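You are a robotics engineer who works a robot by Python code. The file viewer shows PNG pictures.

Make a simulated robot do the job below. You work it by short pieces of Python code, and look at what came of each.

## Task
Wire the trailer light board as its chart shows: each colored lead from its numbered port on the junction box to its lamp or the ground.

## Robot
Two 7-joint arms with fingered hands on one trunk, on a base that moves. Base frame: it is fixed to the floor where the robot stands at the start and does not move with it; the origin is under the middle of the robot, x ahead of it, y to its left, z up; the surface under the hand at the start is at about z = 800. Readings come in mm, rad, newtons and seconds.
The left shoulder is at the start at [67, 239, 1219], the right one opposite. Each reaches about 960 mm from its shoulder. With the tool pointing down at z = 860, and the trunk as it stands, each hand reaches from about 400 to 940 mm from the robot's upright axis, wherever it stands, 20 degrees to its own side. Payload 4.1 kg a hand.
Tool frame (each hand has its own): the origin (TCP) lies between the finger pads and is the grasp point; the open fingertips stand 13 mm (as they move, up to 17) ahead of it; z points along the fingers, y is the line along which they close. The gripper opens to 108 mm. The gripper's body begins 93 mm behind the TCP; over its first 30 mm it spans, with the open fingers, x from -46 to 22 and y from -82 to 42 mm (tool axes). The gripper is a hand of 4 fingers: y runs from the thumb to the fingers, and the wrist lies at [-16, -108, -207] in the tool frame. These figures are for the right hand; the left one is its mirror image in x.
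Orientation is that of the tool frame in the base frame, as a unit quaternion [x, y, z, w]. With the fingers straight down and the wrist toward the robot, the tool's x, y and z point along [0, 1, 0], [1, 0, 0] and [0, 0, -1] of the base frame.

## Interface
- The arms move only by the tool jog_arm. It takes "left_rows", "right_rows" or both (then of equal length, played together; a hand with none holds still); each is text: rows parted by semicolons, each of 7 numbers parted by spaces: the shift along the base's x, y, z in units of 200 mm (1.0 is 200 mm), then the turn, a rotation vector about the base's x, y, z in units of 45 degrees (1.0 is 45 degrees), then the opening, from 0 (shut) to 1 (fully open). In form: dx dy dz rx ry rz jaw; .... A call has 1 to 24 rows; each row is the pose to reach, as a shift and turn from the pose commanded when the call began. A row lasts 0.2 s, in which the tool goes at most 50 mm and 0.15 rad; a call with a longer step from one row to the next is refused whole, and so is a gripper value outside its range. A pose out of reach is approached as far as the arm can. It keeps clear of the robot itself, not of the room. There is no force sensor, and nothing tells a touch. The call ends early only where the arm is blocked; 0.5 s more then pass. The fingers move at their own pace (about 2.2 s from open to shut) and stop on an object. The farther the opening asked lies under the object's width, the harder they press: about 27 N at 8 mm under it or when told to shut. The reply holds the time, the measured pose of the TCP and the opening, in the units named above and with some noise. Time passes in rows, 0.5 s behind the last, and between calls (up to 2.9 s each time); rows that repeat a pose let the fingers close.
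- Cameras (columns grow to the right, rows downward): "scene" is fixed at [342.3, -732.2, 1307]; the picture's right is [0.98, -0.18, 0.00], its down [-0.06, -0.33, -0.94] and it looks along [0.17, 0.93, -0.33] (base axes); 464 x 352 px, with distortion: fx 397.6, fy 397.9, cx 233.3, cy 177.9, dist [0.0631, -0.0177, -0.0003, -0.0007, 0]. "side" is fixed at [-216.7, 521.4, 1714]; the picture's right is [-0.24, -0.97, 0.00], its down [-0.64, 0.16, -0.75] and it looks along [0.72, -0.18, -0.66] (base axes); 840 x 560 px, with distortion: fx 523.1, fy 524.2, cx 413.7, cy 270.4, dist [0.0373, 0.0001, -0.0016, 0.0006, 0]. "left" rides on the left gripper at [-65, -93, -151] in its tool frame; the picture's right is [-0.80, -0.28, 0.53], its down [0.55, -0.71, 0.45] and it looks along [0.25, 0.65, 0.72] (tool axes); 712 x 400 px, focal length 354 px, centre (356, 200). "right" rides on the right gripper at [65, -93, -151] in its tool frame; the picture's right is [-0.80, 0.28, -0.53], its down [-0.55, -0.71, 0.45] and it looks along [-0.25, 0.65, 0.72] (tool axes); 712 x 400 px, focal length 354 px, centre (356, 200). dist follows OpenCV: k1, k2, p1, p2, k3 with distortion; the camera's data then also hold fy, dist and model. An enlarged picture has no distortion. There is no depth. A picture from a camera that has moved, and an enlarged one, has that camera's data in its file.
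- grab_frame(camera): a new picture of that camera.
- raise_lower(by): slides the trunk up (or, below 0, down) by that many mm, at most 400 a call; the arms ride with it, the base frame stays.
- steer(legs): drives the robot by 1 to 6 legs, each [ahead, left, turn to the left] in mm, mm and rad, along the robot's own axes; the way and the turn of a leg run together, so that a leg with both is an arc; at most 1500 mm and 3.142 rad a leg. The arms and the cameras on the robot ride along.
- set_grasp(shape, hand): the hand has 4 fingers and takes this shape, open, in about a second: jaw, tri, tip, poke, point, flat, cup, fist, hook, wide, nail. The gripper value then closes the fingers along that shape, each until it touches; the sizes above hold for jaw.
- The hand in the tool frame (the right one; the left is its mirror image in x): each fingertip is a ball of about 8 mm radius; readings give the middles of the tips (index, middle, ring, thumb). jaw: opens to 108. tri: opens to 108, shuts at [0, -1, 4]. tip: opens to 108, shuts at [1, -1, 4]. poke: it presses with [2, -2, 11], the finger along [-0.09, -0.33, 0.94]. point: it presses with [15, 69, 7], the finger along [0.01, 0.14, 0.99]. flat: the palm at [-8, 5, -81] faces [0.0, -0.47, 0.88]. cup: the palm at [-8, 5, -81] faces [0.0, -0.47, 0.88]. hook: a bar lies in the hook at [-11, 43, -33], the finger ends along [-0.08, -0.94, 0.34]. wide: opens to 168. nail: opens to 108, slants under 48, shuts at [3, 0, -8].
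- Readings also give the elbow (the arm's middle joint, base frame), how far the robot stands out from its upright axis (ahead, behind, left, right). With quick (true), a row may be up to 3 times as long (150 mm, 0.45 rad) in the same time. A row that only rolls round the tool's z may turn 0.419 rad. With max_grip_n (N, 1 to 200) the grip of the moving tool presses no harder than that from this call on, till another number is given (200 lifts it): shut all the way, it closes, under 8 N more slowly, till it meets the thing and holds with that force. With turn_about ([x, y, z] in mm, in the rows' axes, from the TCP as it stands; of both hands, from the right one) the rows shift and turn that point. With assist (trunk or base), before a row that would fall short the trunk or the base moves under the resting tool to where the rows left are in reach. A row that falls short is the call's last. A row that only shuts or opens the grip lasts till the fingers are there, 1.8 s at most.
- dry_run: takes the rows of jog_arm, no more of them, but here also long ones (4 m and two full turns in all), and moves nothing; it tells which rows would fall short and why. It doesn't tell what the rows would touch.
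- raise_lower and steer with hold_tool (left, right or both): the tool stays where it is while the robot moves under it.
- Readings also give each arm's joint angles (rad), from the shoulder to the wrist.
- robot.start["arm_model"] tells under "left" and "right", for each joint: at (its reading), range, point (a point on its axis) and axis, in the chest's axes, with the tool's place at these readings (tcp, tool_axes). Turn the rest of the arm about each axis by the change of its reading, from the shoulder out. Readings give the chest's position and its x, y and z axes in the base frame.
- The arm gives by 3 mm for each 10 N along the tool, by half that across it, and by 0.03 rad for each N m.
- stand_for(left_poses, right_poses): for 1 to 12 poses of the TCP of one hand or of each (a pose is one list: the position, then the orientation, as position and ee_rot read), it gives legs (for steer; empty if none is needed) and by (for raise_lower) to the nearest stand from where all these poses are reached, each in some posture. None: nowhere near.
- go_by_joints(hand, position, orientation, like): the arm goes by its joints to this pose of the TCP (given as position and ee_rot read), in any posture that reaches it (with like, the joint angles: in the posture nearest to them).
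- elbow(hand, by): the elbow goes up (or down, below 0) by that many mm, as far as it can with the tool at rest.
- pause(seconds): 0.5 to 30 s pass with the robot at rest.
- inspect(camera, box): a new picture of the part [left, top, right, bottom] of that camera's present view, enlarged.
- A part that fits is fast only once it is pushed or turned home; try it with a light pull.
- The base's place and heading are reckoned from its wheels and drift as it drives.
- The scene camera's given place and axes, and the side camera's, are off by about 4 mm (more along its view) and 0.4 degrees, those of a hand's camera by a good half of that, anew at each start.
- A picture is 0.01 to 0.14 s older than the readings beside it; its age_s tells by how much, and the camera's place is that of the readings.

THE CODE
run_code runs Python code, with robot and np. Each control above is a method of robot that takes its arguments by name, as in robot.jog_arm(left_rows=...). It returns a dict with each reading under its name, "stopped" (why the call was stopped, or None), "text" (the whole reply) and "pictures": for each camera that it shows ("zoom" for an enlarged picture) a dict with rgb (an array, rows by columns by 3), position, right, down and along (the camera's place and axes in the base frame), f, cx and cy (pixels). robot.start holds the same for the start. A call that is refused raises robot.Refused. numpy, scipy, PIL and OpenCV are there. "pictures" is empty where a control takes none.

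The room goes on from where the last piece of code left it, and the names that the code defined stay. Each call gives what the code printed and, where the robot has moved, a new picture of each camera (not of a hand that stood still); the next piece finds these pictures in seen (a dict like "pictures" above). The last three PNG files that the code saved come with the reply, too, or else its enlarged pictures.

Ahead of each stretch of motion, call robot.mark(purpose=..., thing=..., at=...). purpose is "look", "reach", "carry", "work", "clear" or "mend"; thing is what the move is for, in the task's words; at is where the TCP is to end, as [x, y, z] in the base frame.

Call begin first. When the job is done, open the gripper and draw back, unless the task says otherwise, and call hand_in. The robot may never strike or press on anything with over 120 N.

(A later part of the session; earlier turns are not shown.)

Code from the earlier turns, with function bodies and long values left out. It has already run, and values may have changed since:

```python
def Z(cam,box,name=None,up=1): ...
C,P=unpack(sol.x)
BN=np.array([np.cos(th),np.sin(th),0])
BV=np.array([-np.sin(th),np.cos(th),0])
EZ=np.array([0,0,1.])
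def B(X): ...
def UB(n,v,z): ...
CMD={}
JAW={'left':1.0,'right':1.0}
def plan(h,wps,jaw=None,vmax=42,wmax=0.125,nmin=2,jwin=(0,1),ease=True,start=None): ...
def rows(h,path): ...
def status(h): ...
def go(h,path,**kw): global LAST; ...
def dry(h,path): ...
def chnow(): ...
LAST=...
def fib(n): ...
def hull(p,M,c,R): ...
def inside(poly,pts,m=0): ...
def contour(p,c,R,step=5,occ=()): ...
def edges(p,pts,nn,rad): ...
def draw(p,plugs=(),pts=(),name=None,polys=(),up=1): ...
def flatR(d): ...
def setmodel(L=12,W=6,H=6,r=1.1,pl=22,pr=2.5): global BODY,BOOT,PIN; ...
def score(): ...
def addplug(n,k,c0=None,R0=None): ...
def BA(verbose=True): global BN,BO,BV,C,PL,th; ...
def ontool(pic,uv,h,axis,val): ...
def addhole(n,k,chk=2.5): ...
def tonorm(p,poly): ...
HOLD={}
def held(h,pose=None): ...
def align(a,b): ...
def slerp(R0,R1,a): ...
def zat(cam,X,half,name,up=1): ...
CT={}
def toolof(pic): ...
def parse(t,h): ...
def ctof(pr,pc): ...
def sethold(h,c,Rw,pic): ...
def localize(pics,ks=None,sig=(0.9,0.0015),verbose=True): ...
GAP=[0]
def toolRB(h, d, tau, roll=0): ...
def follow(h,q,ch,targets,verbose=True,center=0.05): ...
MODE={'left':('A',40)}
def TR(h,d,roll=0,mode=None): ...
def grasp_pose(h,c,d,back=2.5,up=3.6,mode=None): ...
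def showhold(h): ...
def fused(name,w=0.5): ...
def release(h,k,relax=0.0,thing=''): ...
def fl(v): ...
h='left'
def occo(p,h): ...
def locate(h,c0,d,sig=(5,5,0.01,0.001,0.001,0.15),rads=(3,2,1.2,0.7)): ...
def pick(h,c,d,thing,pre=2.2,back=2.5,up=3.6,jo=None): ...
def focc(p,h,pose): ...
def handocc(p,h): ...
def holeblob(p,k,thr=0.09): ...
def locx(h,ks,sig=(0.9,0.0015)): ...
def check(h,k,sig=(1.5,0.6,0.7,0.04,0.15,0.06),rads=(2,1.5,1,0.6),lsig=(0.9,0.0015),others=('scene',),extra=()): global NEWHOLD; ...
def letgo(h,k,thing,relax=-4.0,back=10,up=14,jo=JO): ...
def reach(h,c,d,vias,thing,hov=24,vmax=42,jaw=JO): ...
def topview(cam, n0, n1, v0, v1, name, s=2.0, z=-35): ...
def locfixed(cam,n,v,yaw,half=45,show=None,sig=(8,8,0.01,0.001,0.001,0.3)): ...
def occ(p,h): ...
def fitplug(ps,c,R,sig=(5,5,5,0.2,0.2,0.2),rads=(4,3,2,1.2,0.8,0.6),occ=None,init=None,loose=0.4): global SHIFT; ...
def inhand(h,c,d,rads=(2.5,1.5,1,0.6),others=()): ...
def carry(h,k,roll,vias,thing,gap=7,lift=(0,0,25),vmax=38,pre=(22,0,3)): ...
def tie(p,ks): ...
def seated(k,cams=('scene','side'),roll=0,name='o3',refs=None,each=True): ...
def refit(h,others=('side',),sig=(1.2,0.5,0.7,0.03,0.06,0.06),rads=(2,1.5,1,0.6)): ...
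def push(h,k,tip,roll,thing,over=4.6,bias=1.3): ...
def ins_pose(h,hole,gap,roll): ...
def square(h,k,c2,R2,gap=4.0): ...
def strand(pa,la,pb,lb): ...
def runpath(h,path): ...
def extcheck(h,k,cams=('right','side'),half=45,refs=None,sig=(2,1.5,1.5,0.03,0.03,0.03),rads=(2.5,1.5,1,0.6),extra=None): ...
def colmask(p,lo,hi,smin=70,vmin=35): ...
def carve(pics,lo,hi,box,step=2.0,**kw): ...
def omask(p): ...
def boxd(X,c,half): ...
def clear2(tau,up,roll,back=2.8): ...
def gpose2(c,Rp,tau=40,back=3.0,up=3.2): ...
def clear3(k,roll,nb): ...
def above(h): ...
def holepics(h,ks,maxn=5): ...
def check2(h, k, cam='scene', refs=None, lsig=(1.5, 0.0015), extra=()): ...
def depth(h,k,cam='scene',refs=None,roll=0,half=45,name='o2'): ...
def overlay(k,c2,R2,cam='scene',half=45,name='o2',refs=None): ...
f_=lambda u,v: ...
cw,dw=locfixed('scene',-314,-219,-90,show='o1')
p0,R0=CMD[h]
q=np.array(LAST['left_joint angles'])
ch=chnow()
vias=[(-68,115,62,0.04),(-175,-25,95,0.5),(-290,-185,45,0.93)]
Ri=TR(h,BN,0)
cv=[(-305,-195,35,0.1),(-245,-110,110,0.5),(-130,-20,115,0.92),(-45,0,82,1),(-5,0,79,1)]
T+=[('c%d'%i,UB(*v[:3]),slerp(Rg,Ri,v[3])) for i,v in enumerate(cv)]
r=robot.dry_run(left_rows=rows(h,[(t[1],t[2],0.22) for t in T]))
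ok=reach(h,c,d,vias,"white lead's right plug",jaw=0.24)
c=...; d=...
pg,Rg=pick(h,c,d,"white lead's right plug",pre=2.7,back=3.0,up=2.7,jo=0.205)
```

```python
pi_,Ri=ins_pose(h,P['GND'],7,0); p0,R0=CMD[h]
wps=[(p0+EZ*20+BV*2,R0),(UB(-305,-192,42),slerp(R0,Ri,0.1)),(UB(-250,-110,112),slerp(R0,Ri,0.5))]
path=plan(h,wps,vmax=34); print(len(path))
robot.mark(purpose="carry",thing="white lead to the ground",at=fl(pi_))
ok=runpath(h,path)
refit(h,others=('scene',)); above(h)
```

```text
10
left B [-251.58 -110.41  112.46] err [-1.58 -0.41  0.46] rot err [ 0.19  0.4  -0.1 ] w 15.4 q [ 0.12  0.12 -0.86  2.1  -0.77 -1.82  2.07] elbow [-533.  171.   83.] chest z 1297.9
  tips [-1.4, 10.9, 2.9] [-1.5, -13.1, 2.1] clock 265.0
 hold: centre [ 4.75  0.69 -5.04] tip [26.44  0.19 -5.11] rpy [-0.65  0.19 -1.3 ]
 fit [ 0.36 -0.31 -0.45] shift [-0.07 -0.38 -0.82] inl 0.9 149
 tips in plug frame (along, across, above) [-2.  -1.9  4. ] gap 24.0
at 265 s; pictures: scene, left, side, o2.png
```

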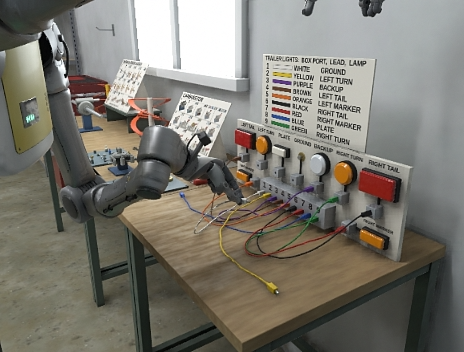

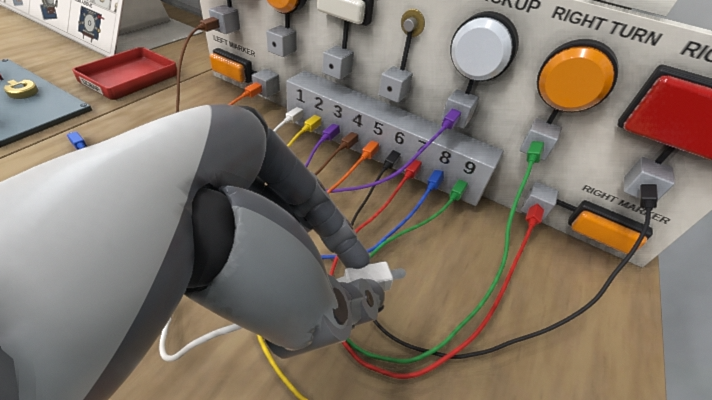

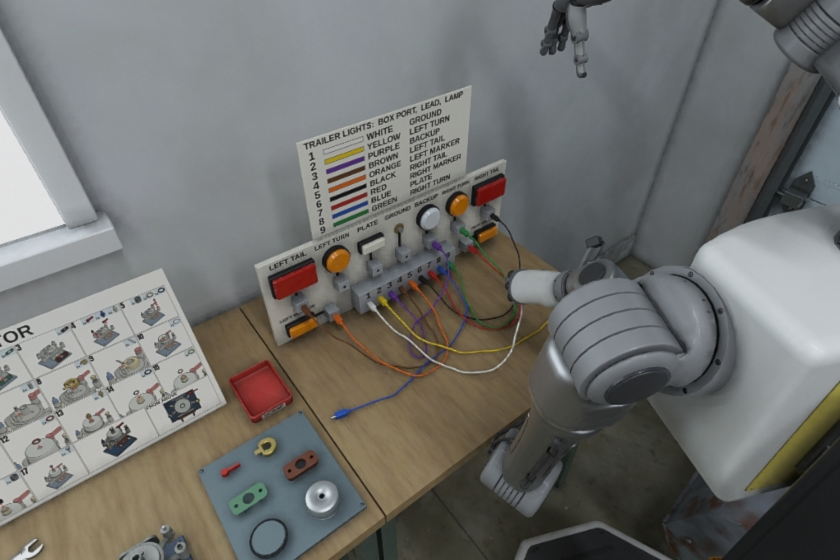

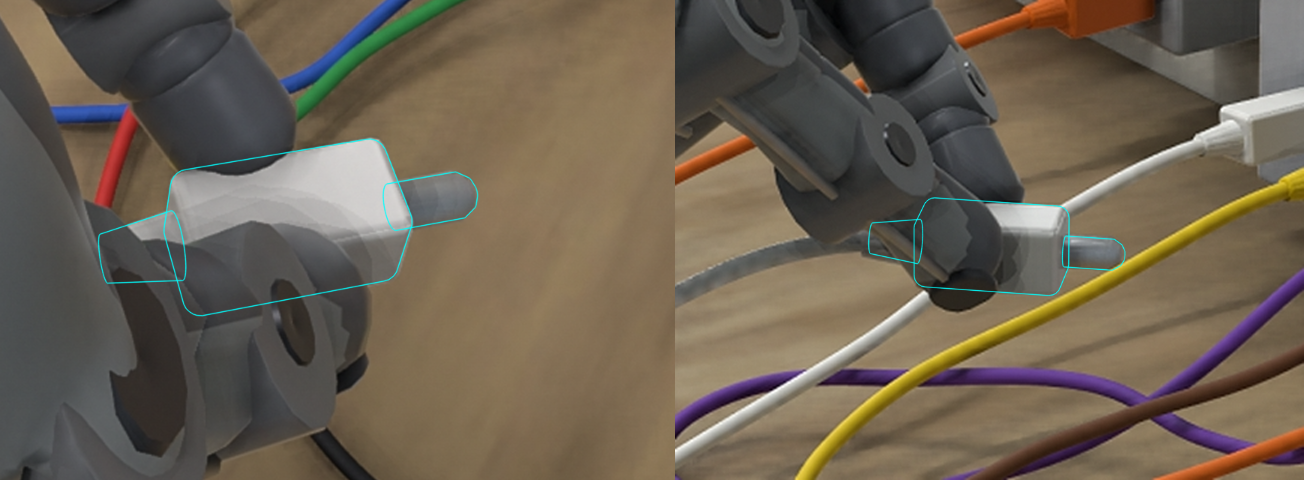

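```python
pi_,Ri=ins_pose(h,P['GND'],7,0); p0,R0=CMD[h]
wps=[(UB(-135,-22,114),slerp(R0,Ri,0.85)),(pi_-BN*22+EZ*4,Ri),(pi_,Ri)]
path=plan(h,wps,vmax=34); print(len(path)); GAP[0]=7
robot.mark(purpose="carry",thing="white lead to the ground",at=fl(pi_))
ok=runpath(h,path)
if ok: c2,R2,tip=check(h,'GND',sig=(1,0.5,0.6,0.04,0.1,0.05),others=('side',))
```

```text
12
left B [-23.37  -1.13  79.56] err [-0.72  0.26  0.84] rot err [-0.14  0.1   0.05] w 10.6 q [ 0.48  0.06 -0.32  1.4  -0.72 -1.84  2.44] elbow [-413.   94.  132.] chest z 1299.0
  tips [-0.3, 10.3, 2.6] [-0.8, -10.9, 1.4] clock 267.9
 loc ['GND', 'PLATE', 'LTURN'] [ 0.14  0.34 -0.58] [-0.02 -0.04 -0.06] res 0.10
hand tip [-6.58  0.15 -0.1 ] axis [ 1.   -0.   -0.02] slip [ 0.22 -0.21 -0.27] [-0.3  0.8 -0.3] inl 0.94 77
both tip [-6.57  0.17 -0.11] axis [ 1.   -0.01 -0.01] slip [ 0.24 -0.16 -0.4 ] [-0.4  0.4 -0.4] inl 0.92 78
 tool-cmd [1.41 1.07 0.83]
at 268 s; pictures: scene, left, side, o1.png
```

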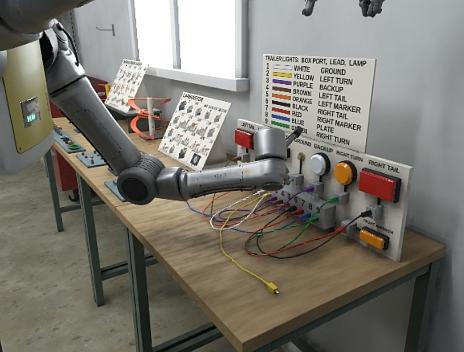

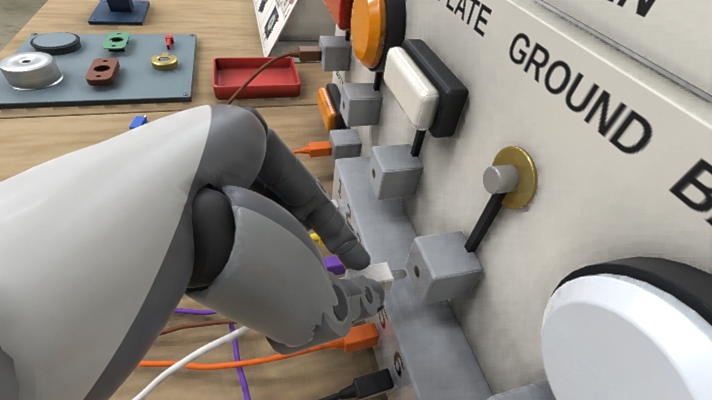

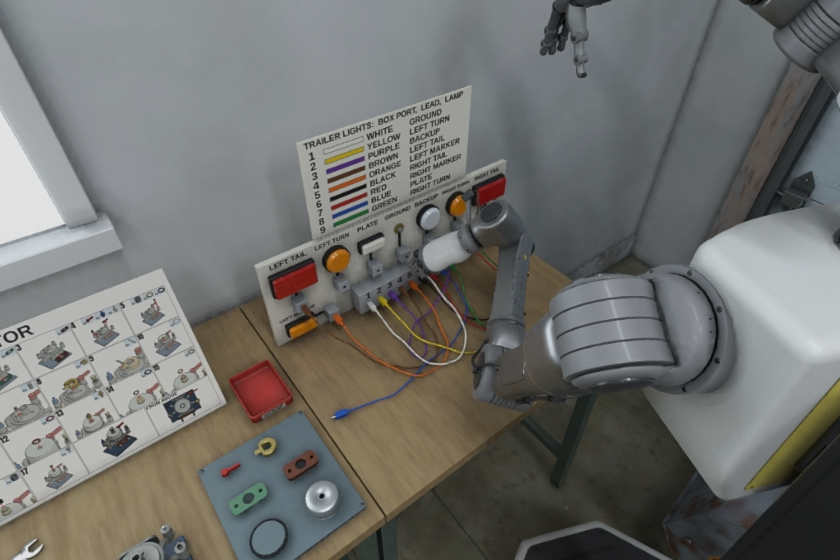

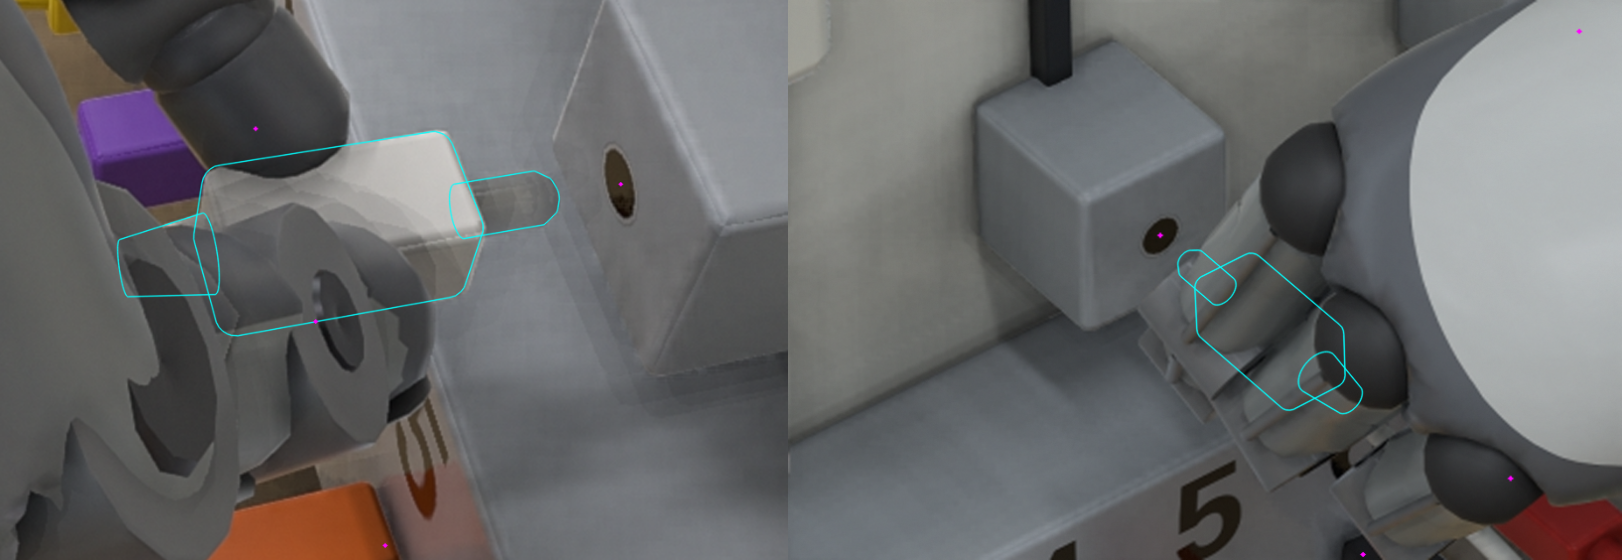

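```python
HOLD[h]=NEWHOLD
ok=push(h,'GND',tip,0,"white plug into the ground socket",over=5.0,bias=1.3)
c2,R2,tip=check(h,'GND',sig=(2,0.6,0.7,0.04,0.1,0.06),others=())
```

```text
left B [-4.69 -2.37 79.16] err [-3.61 -0.81  1.63] rot err [0.01 0.24 0.25] w 10.9 q [ 0.52  0.08 -0.31  1.33 -0.68 -1.82  2.46] elbow [-398.   97.  141.] chest z 1297.8
  tips [-0.3, 10.3, 2.6] [-0.8, -10.9, 1.4] clock 269.6
 loc ['PLATE', 'LTURN'] [ 1.02  0.66 -0.22] [-0.01  0.01 -0.02] res 0.09
hand tip [9.65 0.12 0.68] axis [1.   0.03 0.03] slip [-0.99  0.36  0.22] [-0.9 -2.5  1.9] inl 0.88 42
 tool-cmd [-2.94  0.06  1.64]
at 270 s; pictures: scene, left, side, o1.png
```

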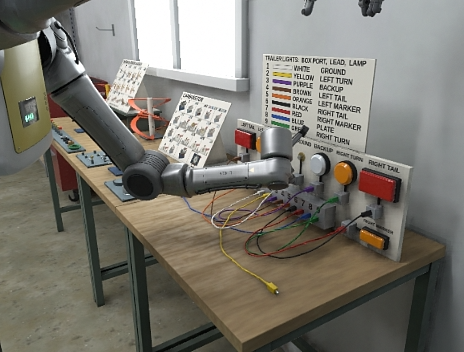

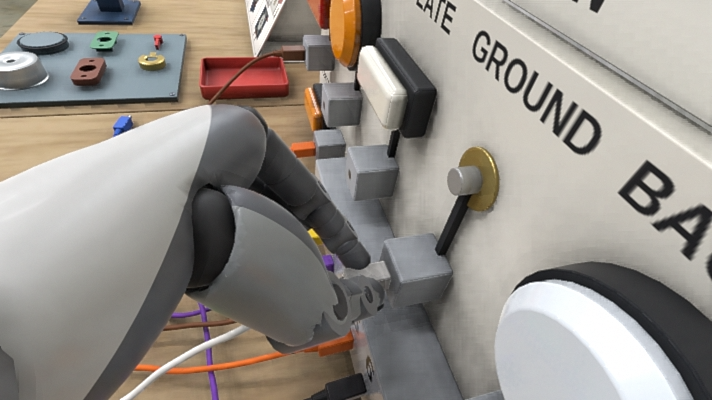

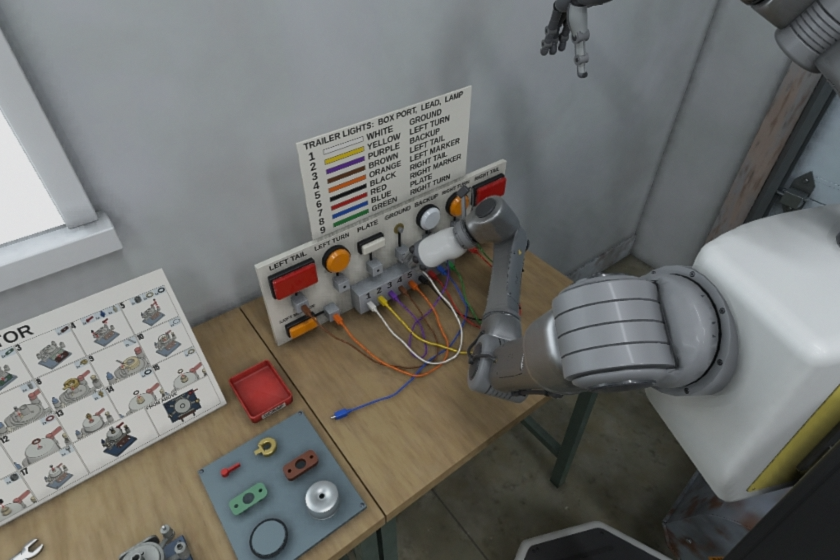

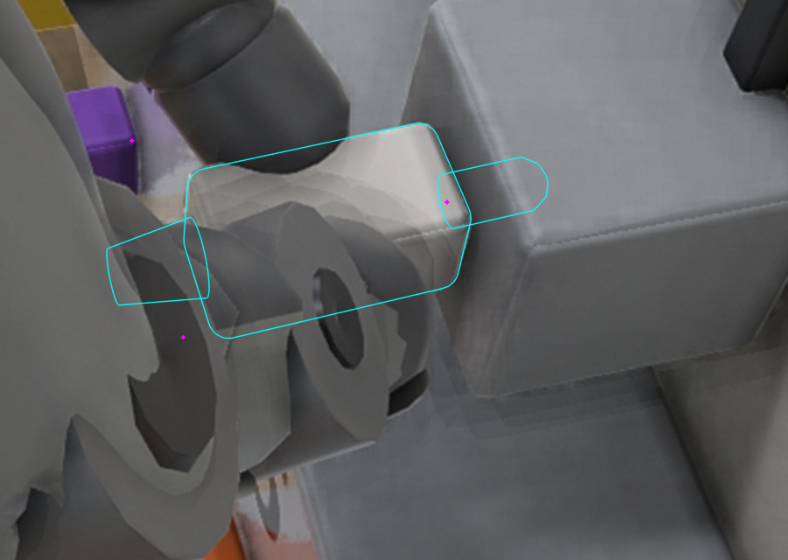

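```python
ok=letgo(h,'GND',"white plug in the ground socket",relax=-4.8,back=10,up=16,jo=0.22)
Z(h,[300,200,500,350],'a1')
c,d=locfixed('scene',-273.3,-268.3,-92,show='o1')
Z('scene',[160,170,330,300],'a2',2)
pg,Rg=grasp_pose(h,c,d); p0,R0=CMD[h]
q=np.array(LAST['left_joint angles']); ch=chnow()
vias=[(-62,-10,125,0.04),(-170,-140,105,0.5),(-258,-245,40,0.94)]
T=[('v%d'%i,UB(*v[:3]),slerp(R0,Rg,v[3]) if np.isscalar(v[3]) else v[3]) for i,v in enumerate(vias)]+[('g',pg,Rg)]
Ri=TR(h,BN,0)
cv=[(-295,-235,20,0.05),(-315,-110,70,0.3),(-250,40,120,0.6),(-130,150,115,0.95),(-45,172,82,1),(-5,172,79,1)]
T+=[('c%d'%i,UB(*v[:3]),slerp(Rg,Ri,v[3])) for i,v in enumerate(cv)]
follow(h,q,ch,T)
r=robot.dry_run(left_rows=rows(h,[(t[1],t[2],0.22) for t in T])); print(r['text'])
```

```text
left B [-26.6   -3.14  90.26] err [-0.4  -1.34  0.51] rot err [-0.07  0.   -0.06] w 22.7 q [ 0.48  0.07 -0.32  1.43 -0.72 -1.87  2.42] elbow [-412.  100.  132.] chest z 1299.3
  tips [-1.5, 20.2, 5.3] [1.3, -21.1, 3.6] clock 271.7
plug [-273.31 -268.36  -33.  ] yaw -91.8 inl 0.86
v0 err 0 mg 0.16 [ 0.42 -0.13 -0.14  1.56 -0.98 -1.76  2.16] elbow [-465.   46.  125.]
v1 err 0 mg 0.26 [ 0.17 -0.05 -0.56  1.89 -0.74 -1.54  1.87] elbow [-537.  110.   88.]
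v2 err 0 mg 0.38 [ 0.16  0.18 -0.83  1.9  -0.34 -1.15  1.69] elbow [-508.  185.   88.]
g err 0 mg 0.58 [ 0.16  0.2  -0.89  1.72 -0.36 -0.93  1.75] elbow [-509.  193.   88.]
c0 err 0 mg 0.59 [ 0.09  0.21 -0.9   1.92 -0.41 -1.12  1.74] elbow [-530.  207.   85.]
c1 err 0 mg 0.31 [-0.18  0.17 -0.84  2.2  -0.72 -1.37  1.81] elbow [-633.  235.   82.]
c2 err 0 mg 0.17 [-0.21  0.05 -0.5   2.35 -0.8  -1.55  1.76] elbow [-653.  205.   81.]
c3 err 0 mg 0.2 [ 0.09 -0.03 -0.05  2.01 -0.88 -1.66  1.91] elbow [-550.  139.   82.]
c4 err 0 mg 0.36 [ 0.24  0.01  0.1   1.7  -0.85 -1.54  2.03] elbow [-488.  131.   96.]
c5 err 0 mg 0.41 [ 0.33  0.03  0.16  1.57 -0.84 -1.49  2.04] elbow [-456.  124.  108.]
every row is in reach
left fingertips at the last pose, as now bent (base frame): [[620.0, 483.0, 915.0], [589.0, 444.0, 951.0], [572.0, 434.0, 947.0], [633.0, 444.0, 915.0]]
at 272 s; pictures: scene, left, side, a1.png, o1.png, a2.png
```

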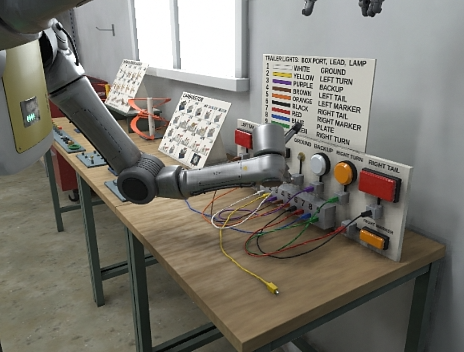

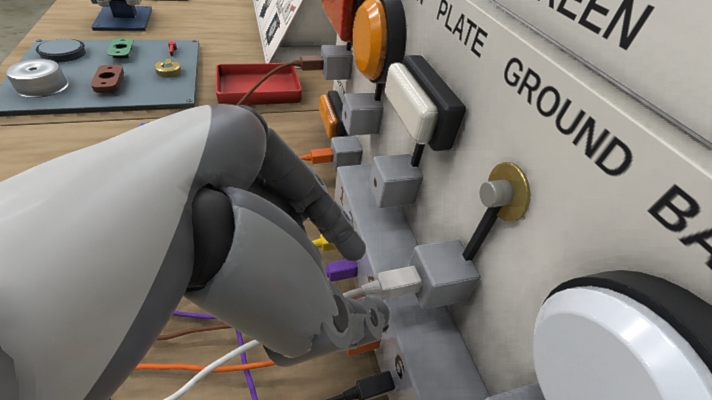

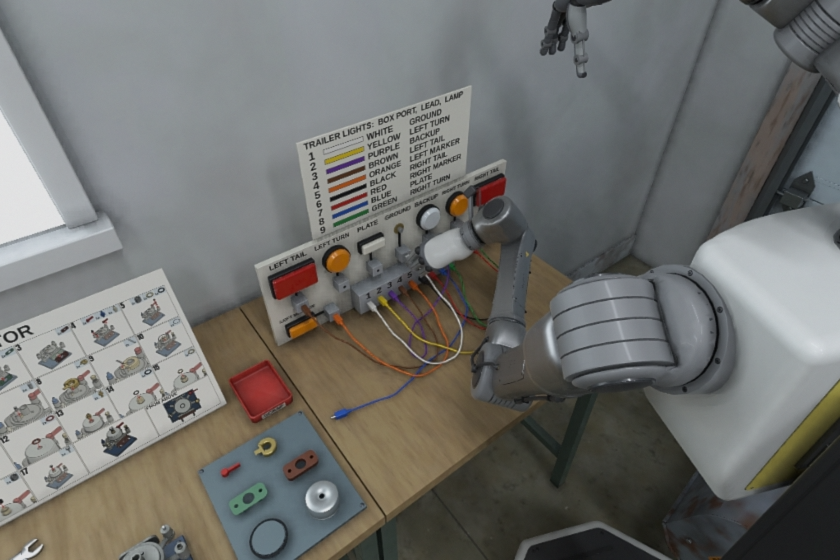

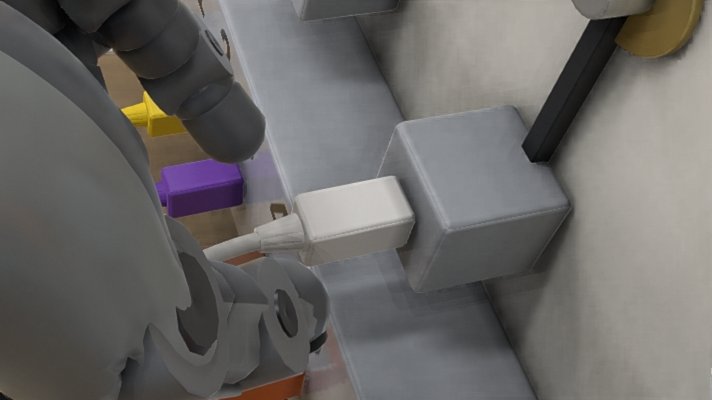

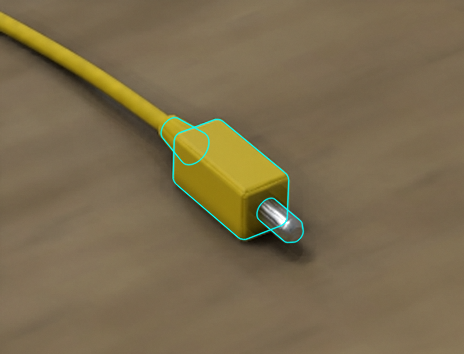

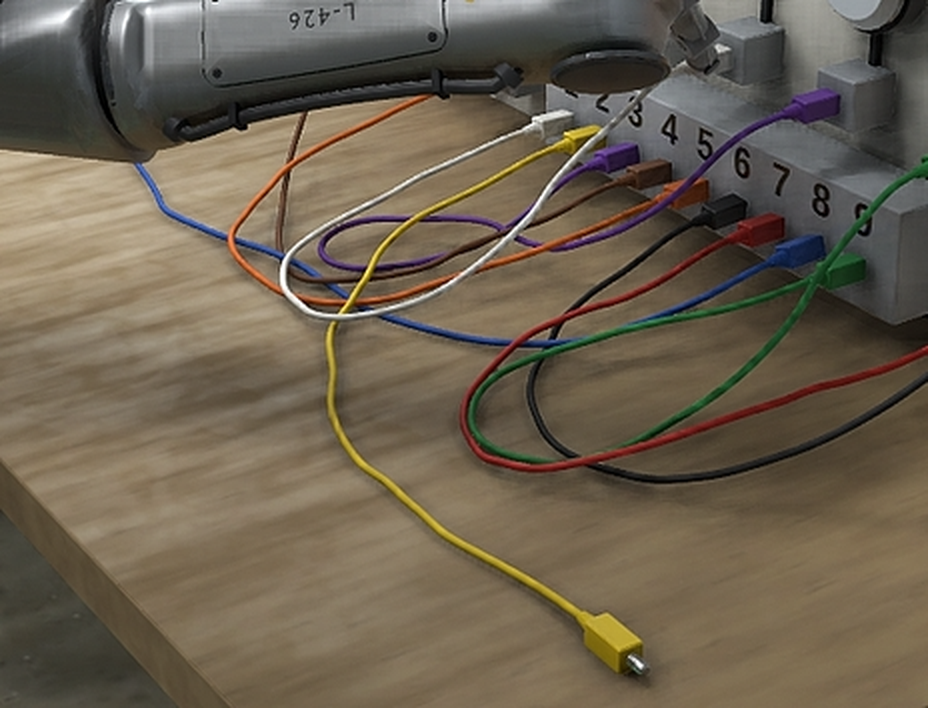

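```python
ok=reach(h,c,d,vias,"yellow lead's right plug",jaw=0.22)
if ok:
    c,d=locate(h,c,d)
    seated('GND',cams=('scene','side'),roll=0)
```

```text
left B [-274.69 -259.51   -3.24] err [-0.65  0.01  0.97] rot err [-0.23  0.12 -0.11] w 22.3 q [ 0.24  0.3  -1.    1.82 -0.33 -1.03  1.87] elbow [-467.  211.  100.] chest z 1297.7
  tips [-0.9, 19.3, 5.3] [1.3, -21.1, 3.6] clock 275.6
plug [-272.91 -268.8   -33.  ] yaw -91.9 moved [0.44 0.41] inl 0.9 92 cmd-tool [ 1.63 -0.08 -0.42]
GND ['scene'] depth 9.53 off [-0.24 -0.46] rot [ 0.6 -1.9 -0.9] inl 0.86 110
GND ['side'] depth 9.43 off [ 0.15 -0.08] rot [ 2.2 -1.3  0.5] inl 0.91 114
GND ['scene', 'side'] depth 9.69 off [-0.12 -0.52] rot [ 1.6 -1.5  0.4] inl 0.85 221
at 276 s; pictures: scene, left, side, a.png, o1.png, o3.png
```

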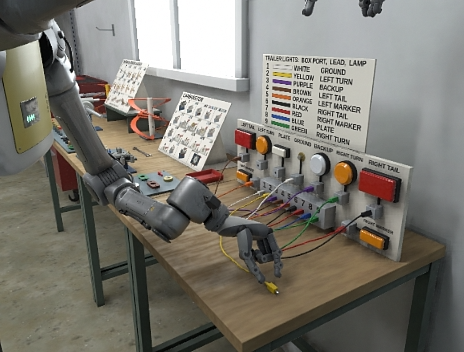

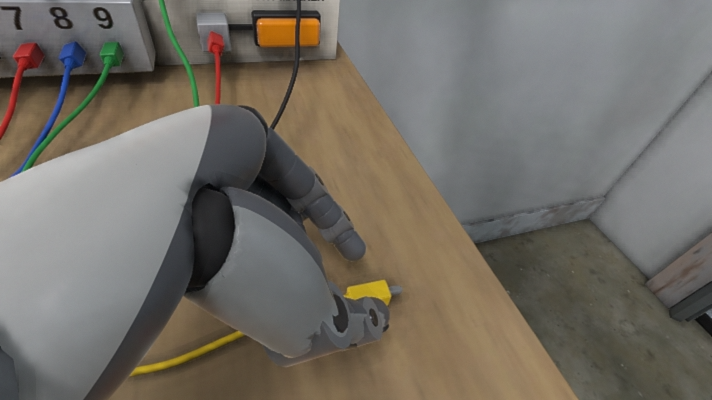

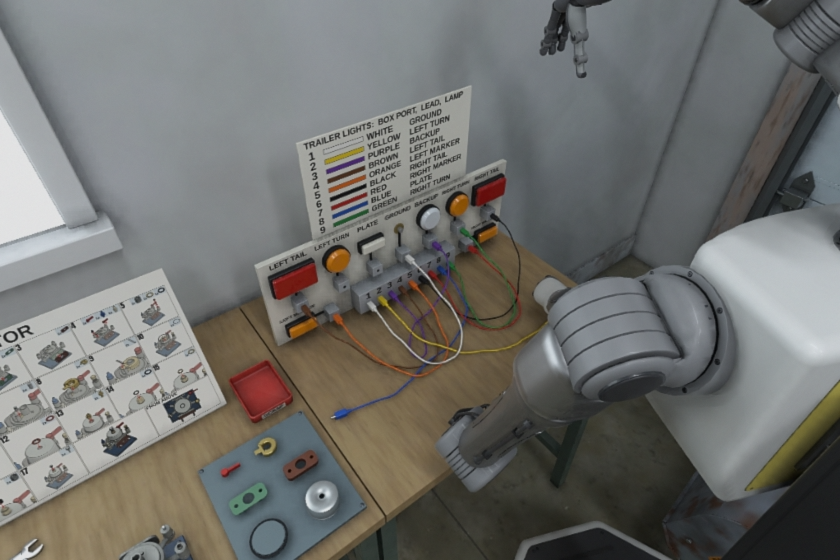

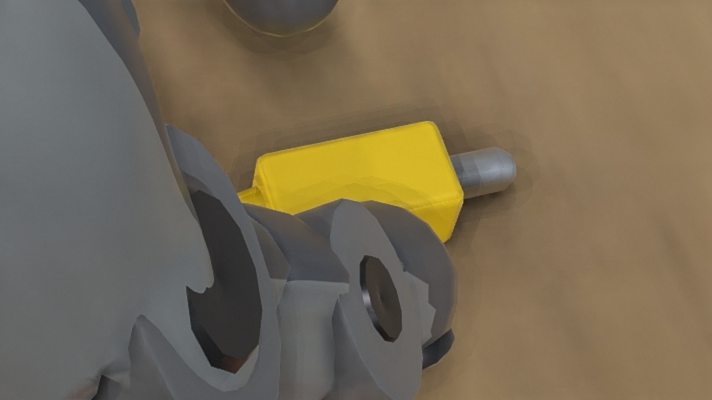

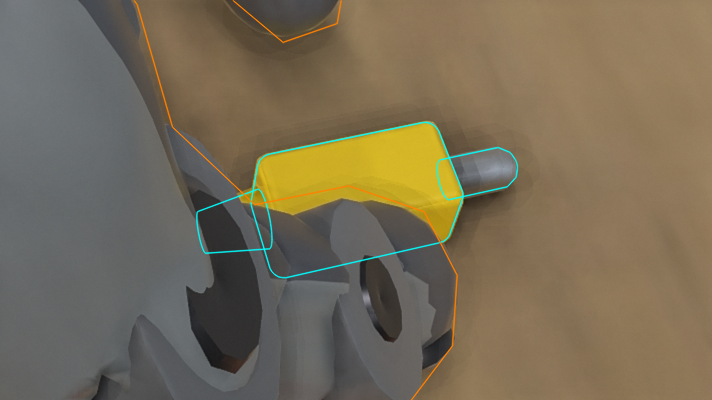

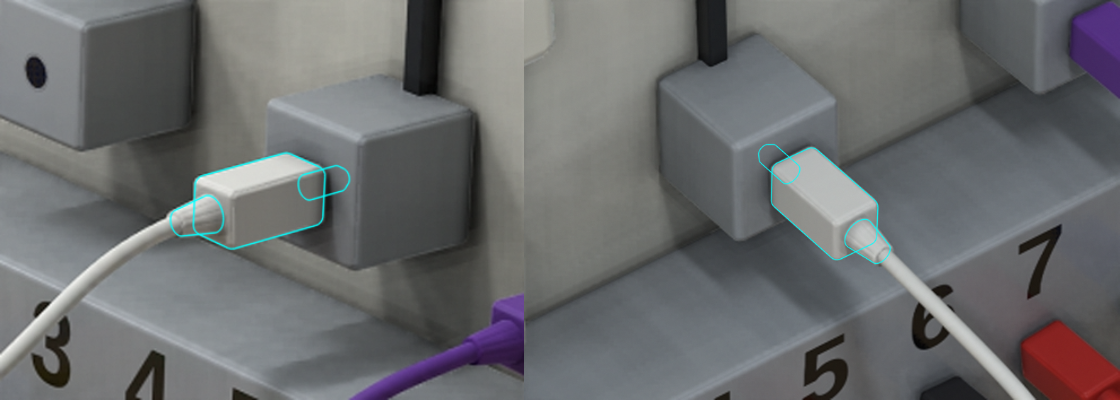

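```python
pg,Rg=pick(h,c,d,"yellow lead's right plug",pre=2.7,back=3.5,up=2.6)
inhand(h,c,d,others=('scene',)); above(h)
```

```text
left B [-272.72 -263.59  -26.34] err [-0.62 -0.55  2.87] rot err [-0.4   0.06 -0.1 ] w 15.4 q [ 0.22  0.28 -0.99  1.73 -0.35 -0.96  1.88] elbow [-474.  207.   99.] chest z 1297.6
  tips [-0.2, 10.0, 3.6] [-0.3, -11.8, 1.2] clock 277.1
 hold: centre [ 4.83  0.39 -4.75] tip [26.52  0.   -5.04] rpy [-0.64  0.78 -1.04]
 fit [-0.45 -0.6  -0.35] shift [-0.22 -0.13 -0.07] inl 0.8 142
 tips in plug frame (along, across, above) [-3.1 -1.4  3. ] gap 21.8
at 277 s; pictures: scene, left, side, o2.png
```

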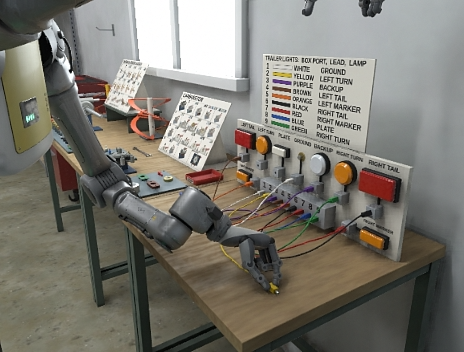

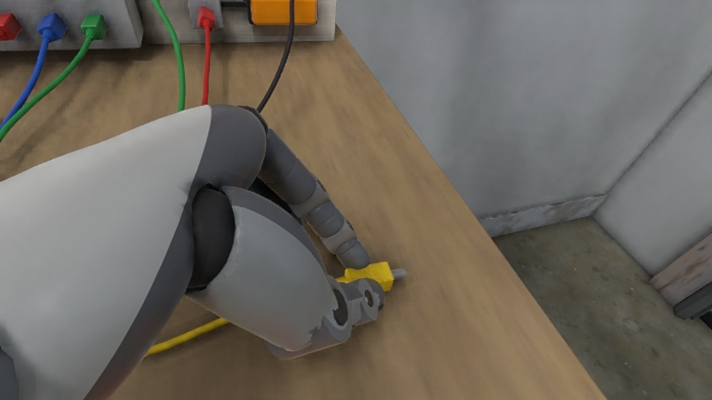

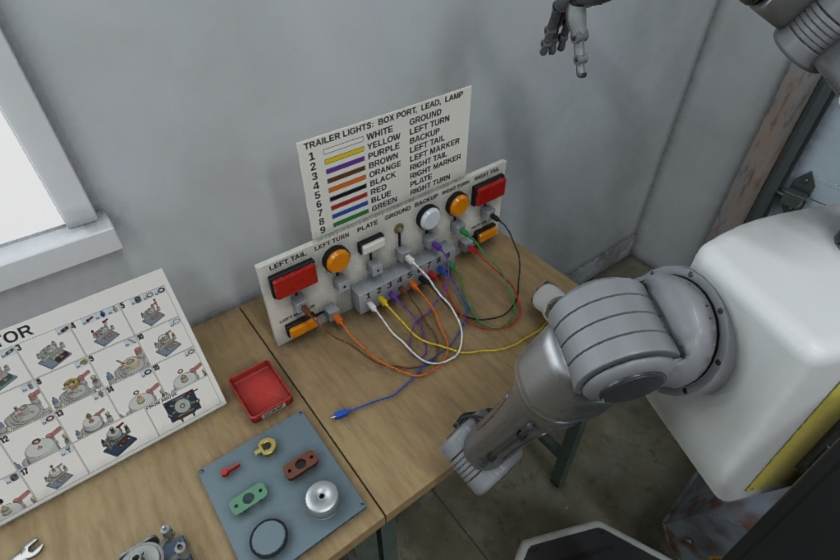

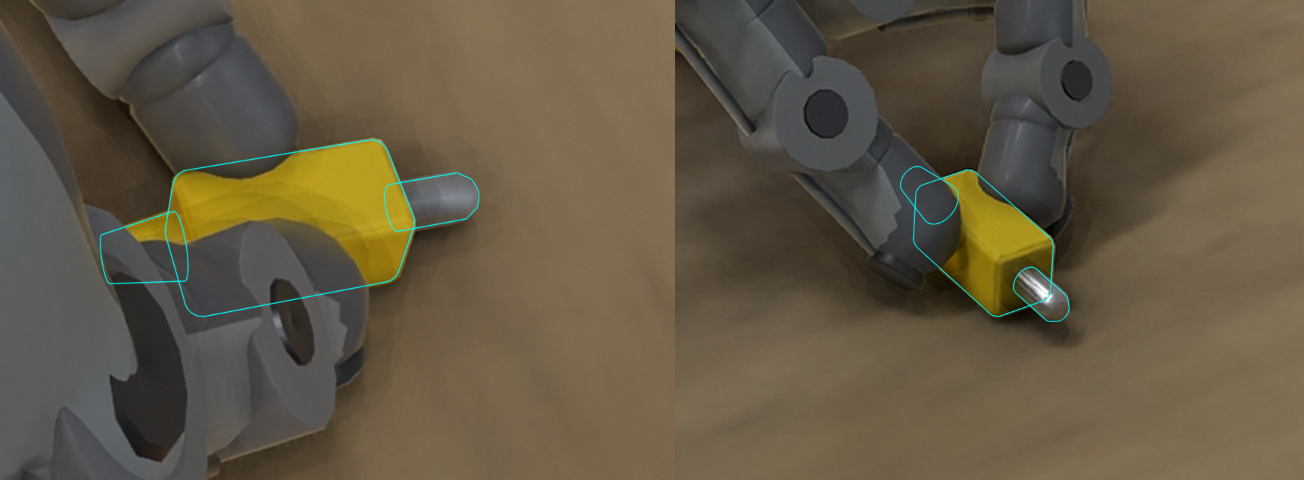

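```python
pi_,Ri=ins_pose(h,P['LTURN'],7,0); p0,R0=CMD[h]
wps=[(p0+EZ*20+BV*2,R0),(UB(-280,-222,40),slerp(R0,Ri,0.08)),(UB(-272,-95,100),slerp(R0,Ri,0.38)),(UB(-215,45,130),slerp(R0,Ri,0.7))]
path=plan(h,wps,vmax=36); print(len(path))
robot.mark(purpose="carry",thing="yellow lead to the left turn lamp",at=fl(pi_))
ok=runpath(h,path)
refit(h,others=('side',)); above(h)
```

```text
13
left B [-217.98   44.81  129.86] err [-2.98 -0.19 -0.14] rot err [ 0.12  0.17 -0.29] w 11.0 q [-0.02  0.22 -0.58  2.28 -0.77 -1.84  2.01] elbow [-560.  233.   81.] chest z 1297.3
  tips [-0.2, 10.0, 3.6] [0.2, -11.3, 1.9] clock 280.2
 hold: centre [ 5.44 -0.05 -5.32] tip [27.13 -0.26 -5.99] rpy [-0.93  1.78 -0.54]
 fit [ 0.63 -0.43 -0.57] shift [0. 0. 0.] inl 0.95 77
 tips in plug frame (along, across, above) [-3.8 -0.7  3.1] gap 21.3
at 280 s; pictures: scene, left, side, o2.png
```

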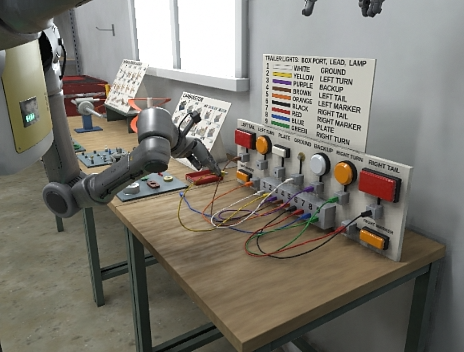

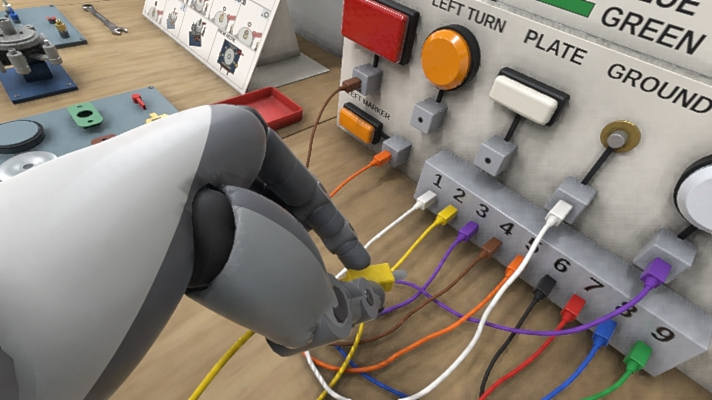

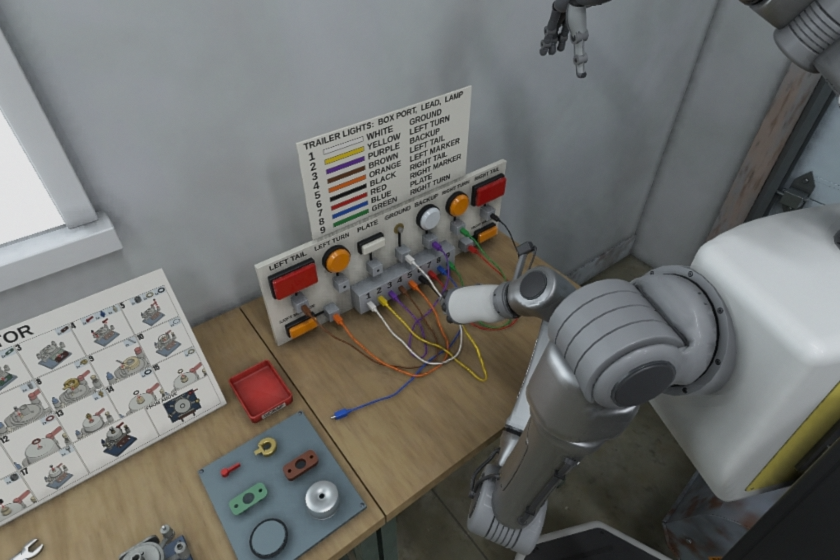

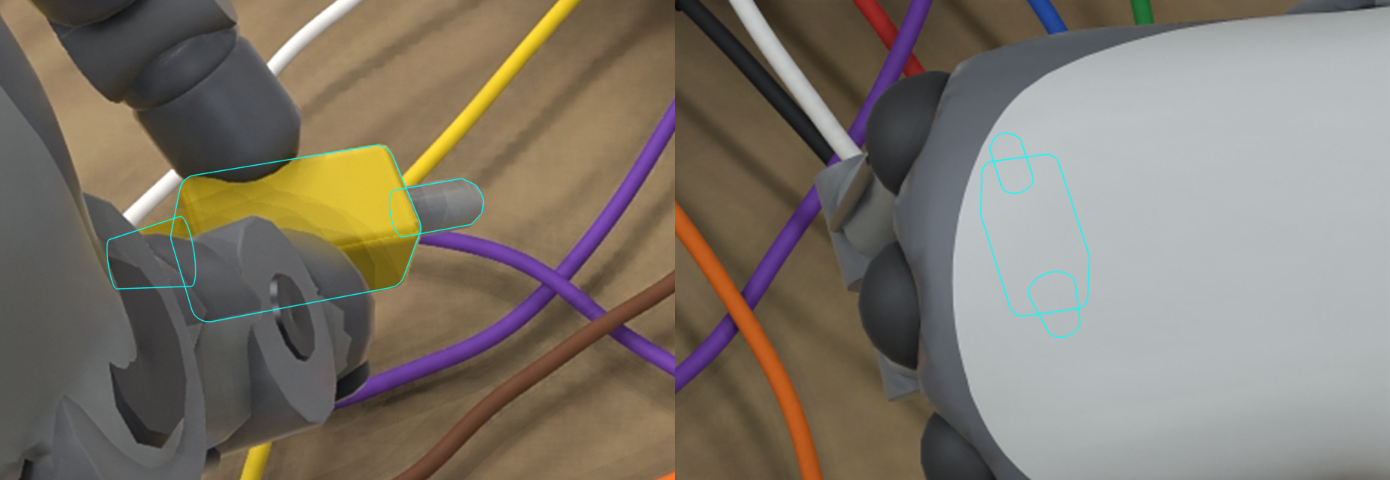

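```python
pi_,Ri=ins_pose(h,P['LTURN'],7,0); p0,R0=CMD[h]
wps=[(UB(-120,150,112),slerp(R0,Ri,0.85)),(pi_-BN*22+EZ*4,Ri),(pi_,Ri)]
path=plan(h,wps,vmax=32); print(len(path)); GAP[0]=7
robot.mark(purpose="carry",thing="yellow lead to the left turn lamp",at=fl(pi_))
ok=runpath(h,path)
if ok: c2,R2,tip=check(h,'LTURN',sig=(1,0.5,0.6,0.04,0.1,0.05),others=('side',))
```

```text
10
left B [-24.39 170.81  78.16] err [-0.88 -0.59 -0.68] rot err [-0.21  0.13 -0.23] w 10.9 q [ 0.24  0.23 -0.12  1.68 -0.66 -1.68  2.25] elbow [-457.  204.  104.] chest z 1298.7
  tips [-0.2, 10.0, 3.6] [-1.0, -12.1, 2.2] clock 282.7
 loc ['LTURN'] [ 0.12 -0.12  0.  ] [ 0.  0. -0.] res 0.00
hand tip [-7.08 -0.03  0.33] axis [ 1.  0. -0.] slip [ 0.25 -0.29 -0.39] [0.1 0.2 0.4] inl 1.0 77
both tip [-7.03  0.03  0.23] axis [ 1.  0. -0.] slip [ 0.3  -0.21 -0.54] [0.  0.1 0.4] inl 1.0 77
 tool-cmd [0.88 0.85 1.13]
at 283 s; pictures: scene, left, side, o1.png
```

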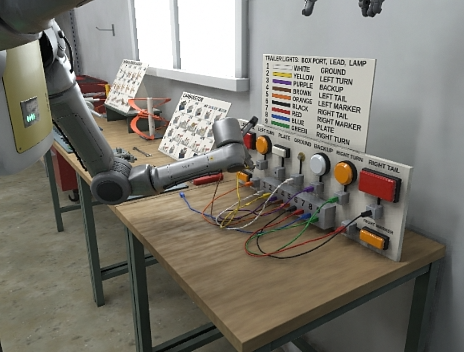

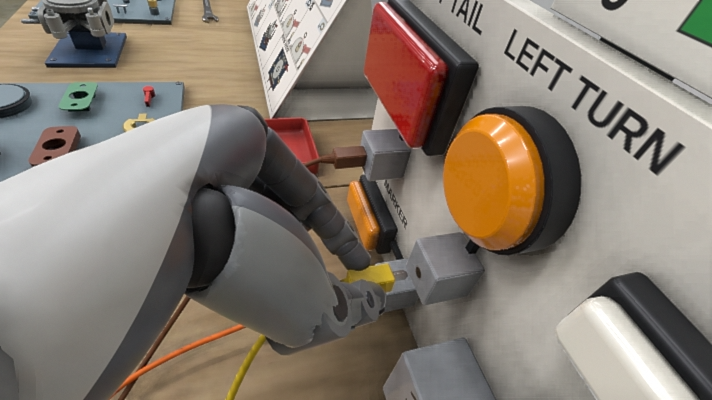

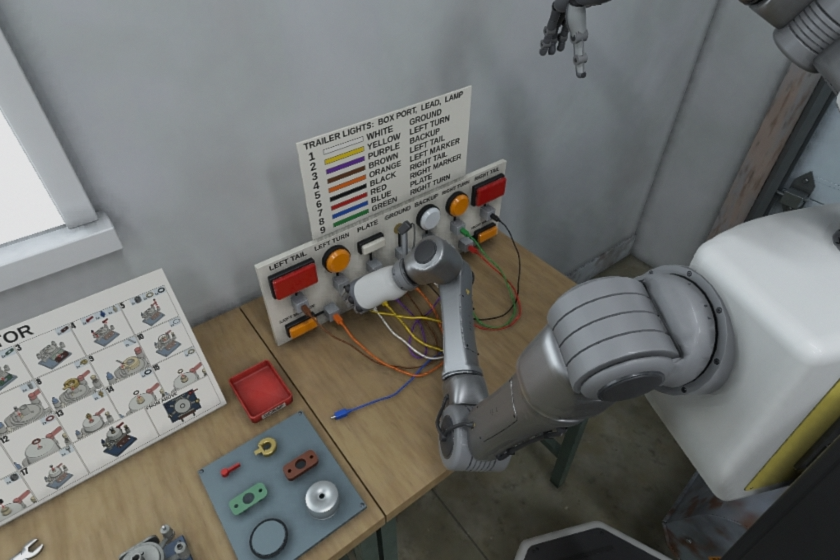

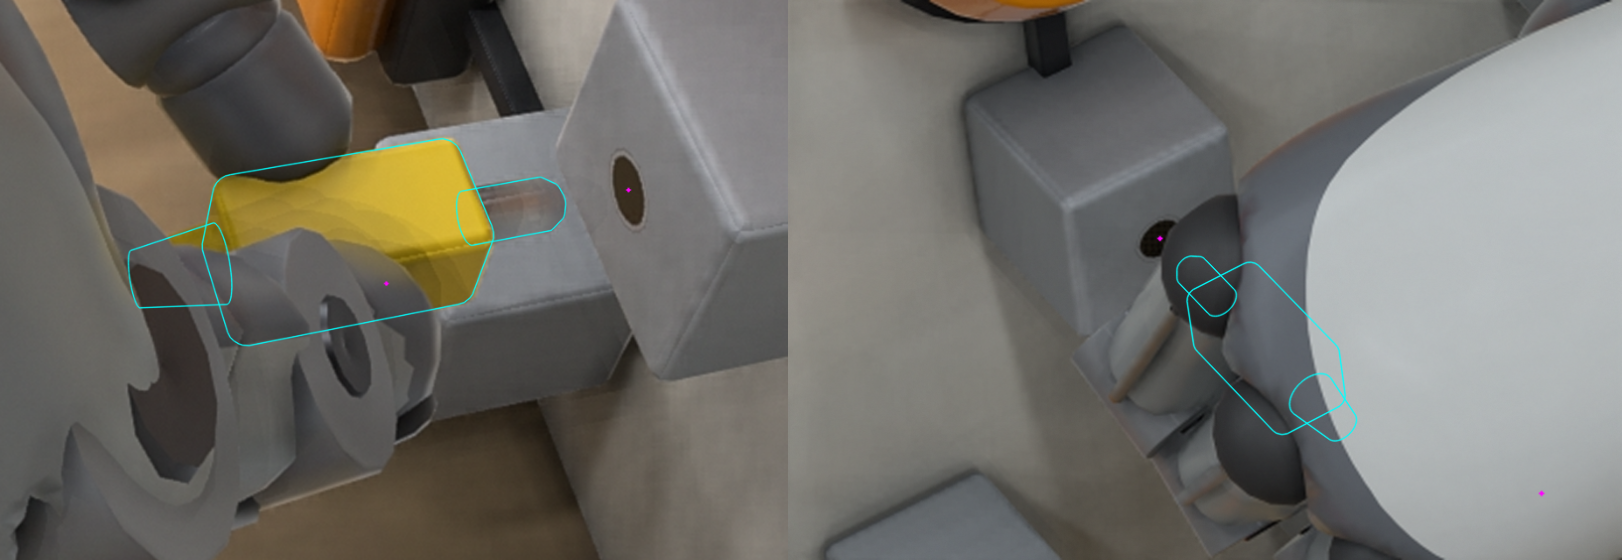

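```python
HOLD[h]=NEWHOLD
ok=push(h,'LTURN',tip,0,"yellow plug into the left turn socket",over=5.3,bias=1.5)
c2,R2,tip=check(h,'LTURN',sig=(2,0.6,0.7,0.04,0.1,0.06),others=())
```

```text
left B [ -4.69 171.21  78.86] err [-3.52 -0.16  1.75] rot err [-0.21  0.13 -0.23] w 11.4 q [ 0.28  0.24 -0.1   1.61 -0.65 -1.65  2.25] elbow [-441.  200.  112.] chest z 1297.5
  tips [-0.2, 10.0, 3.6] [-1.0, -12.1, 2.2] clock 285.0
 no holes
hand tip [8.66 1.38 0.38] axis [1.   0.01 0.04] slip [-1.63  0.51  0.45] [-0.2 -2.7  0.2] inl 0.9 42
 tool-cmd [-4.1   1.55  1.59]
at 285 s; pictures: scene, left, side, o1.png
```

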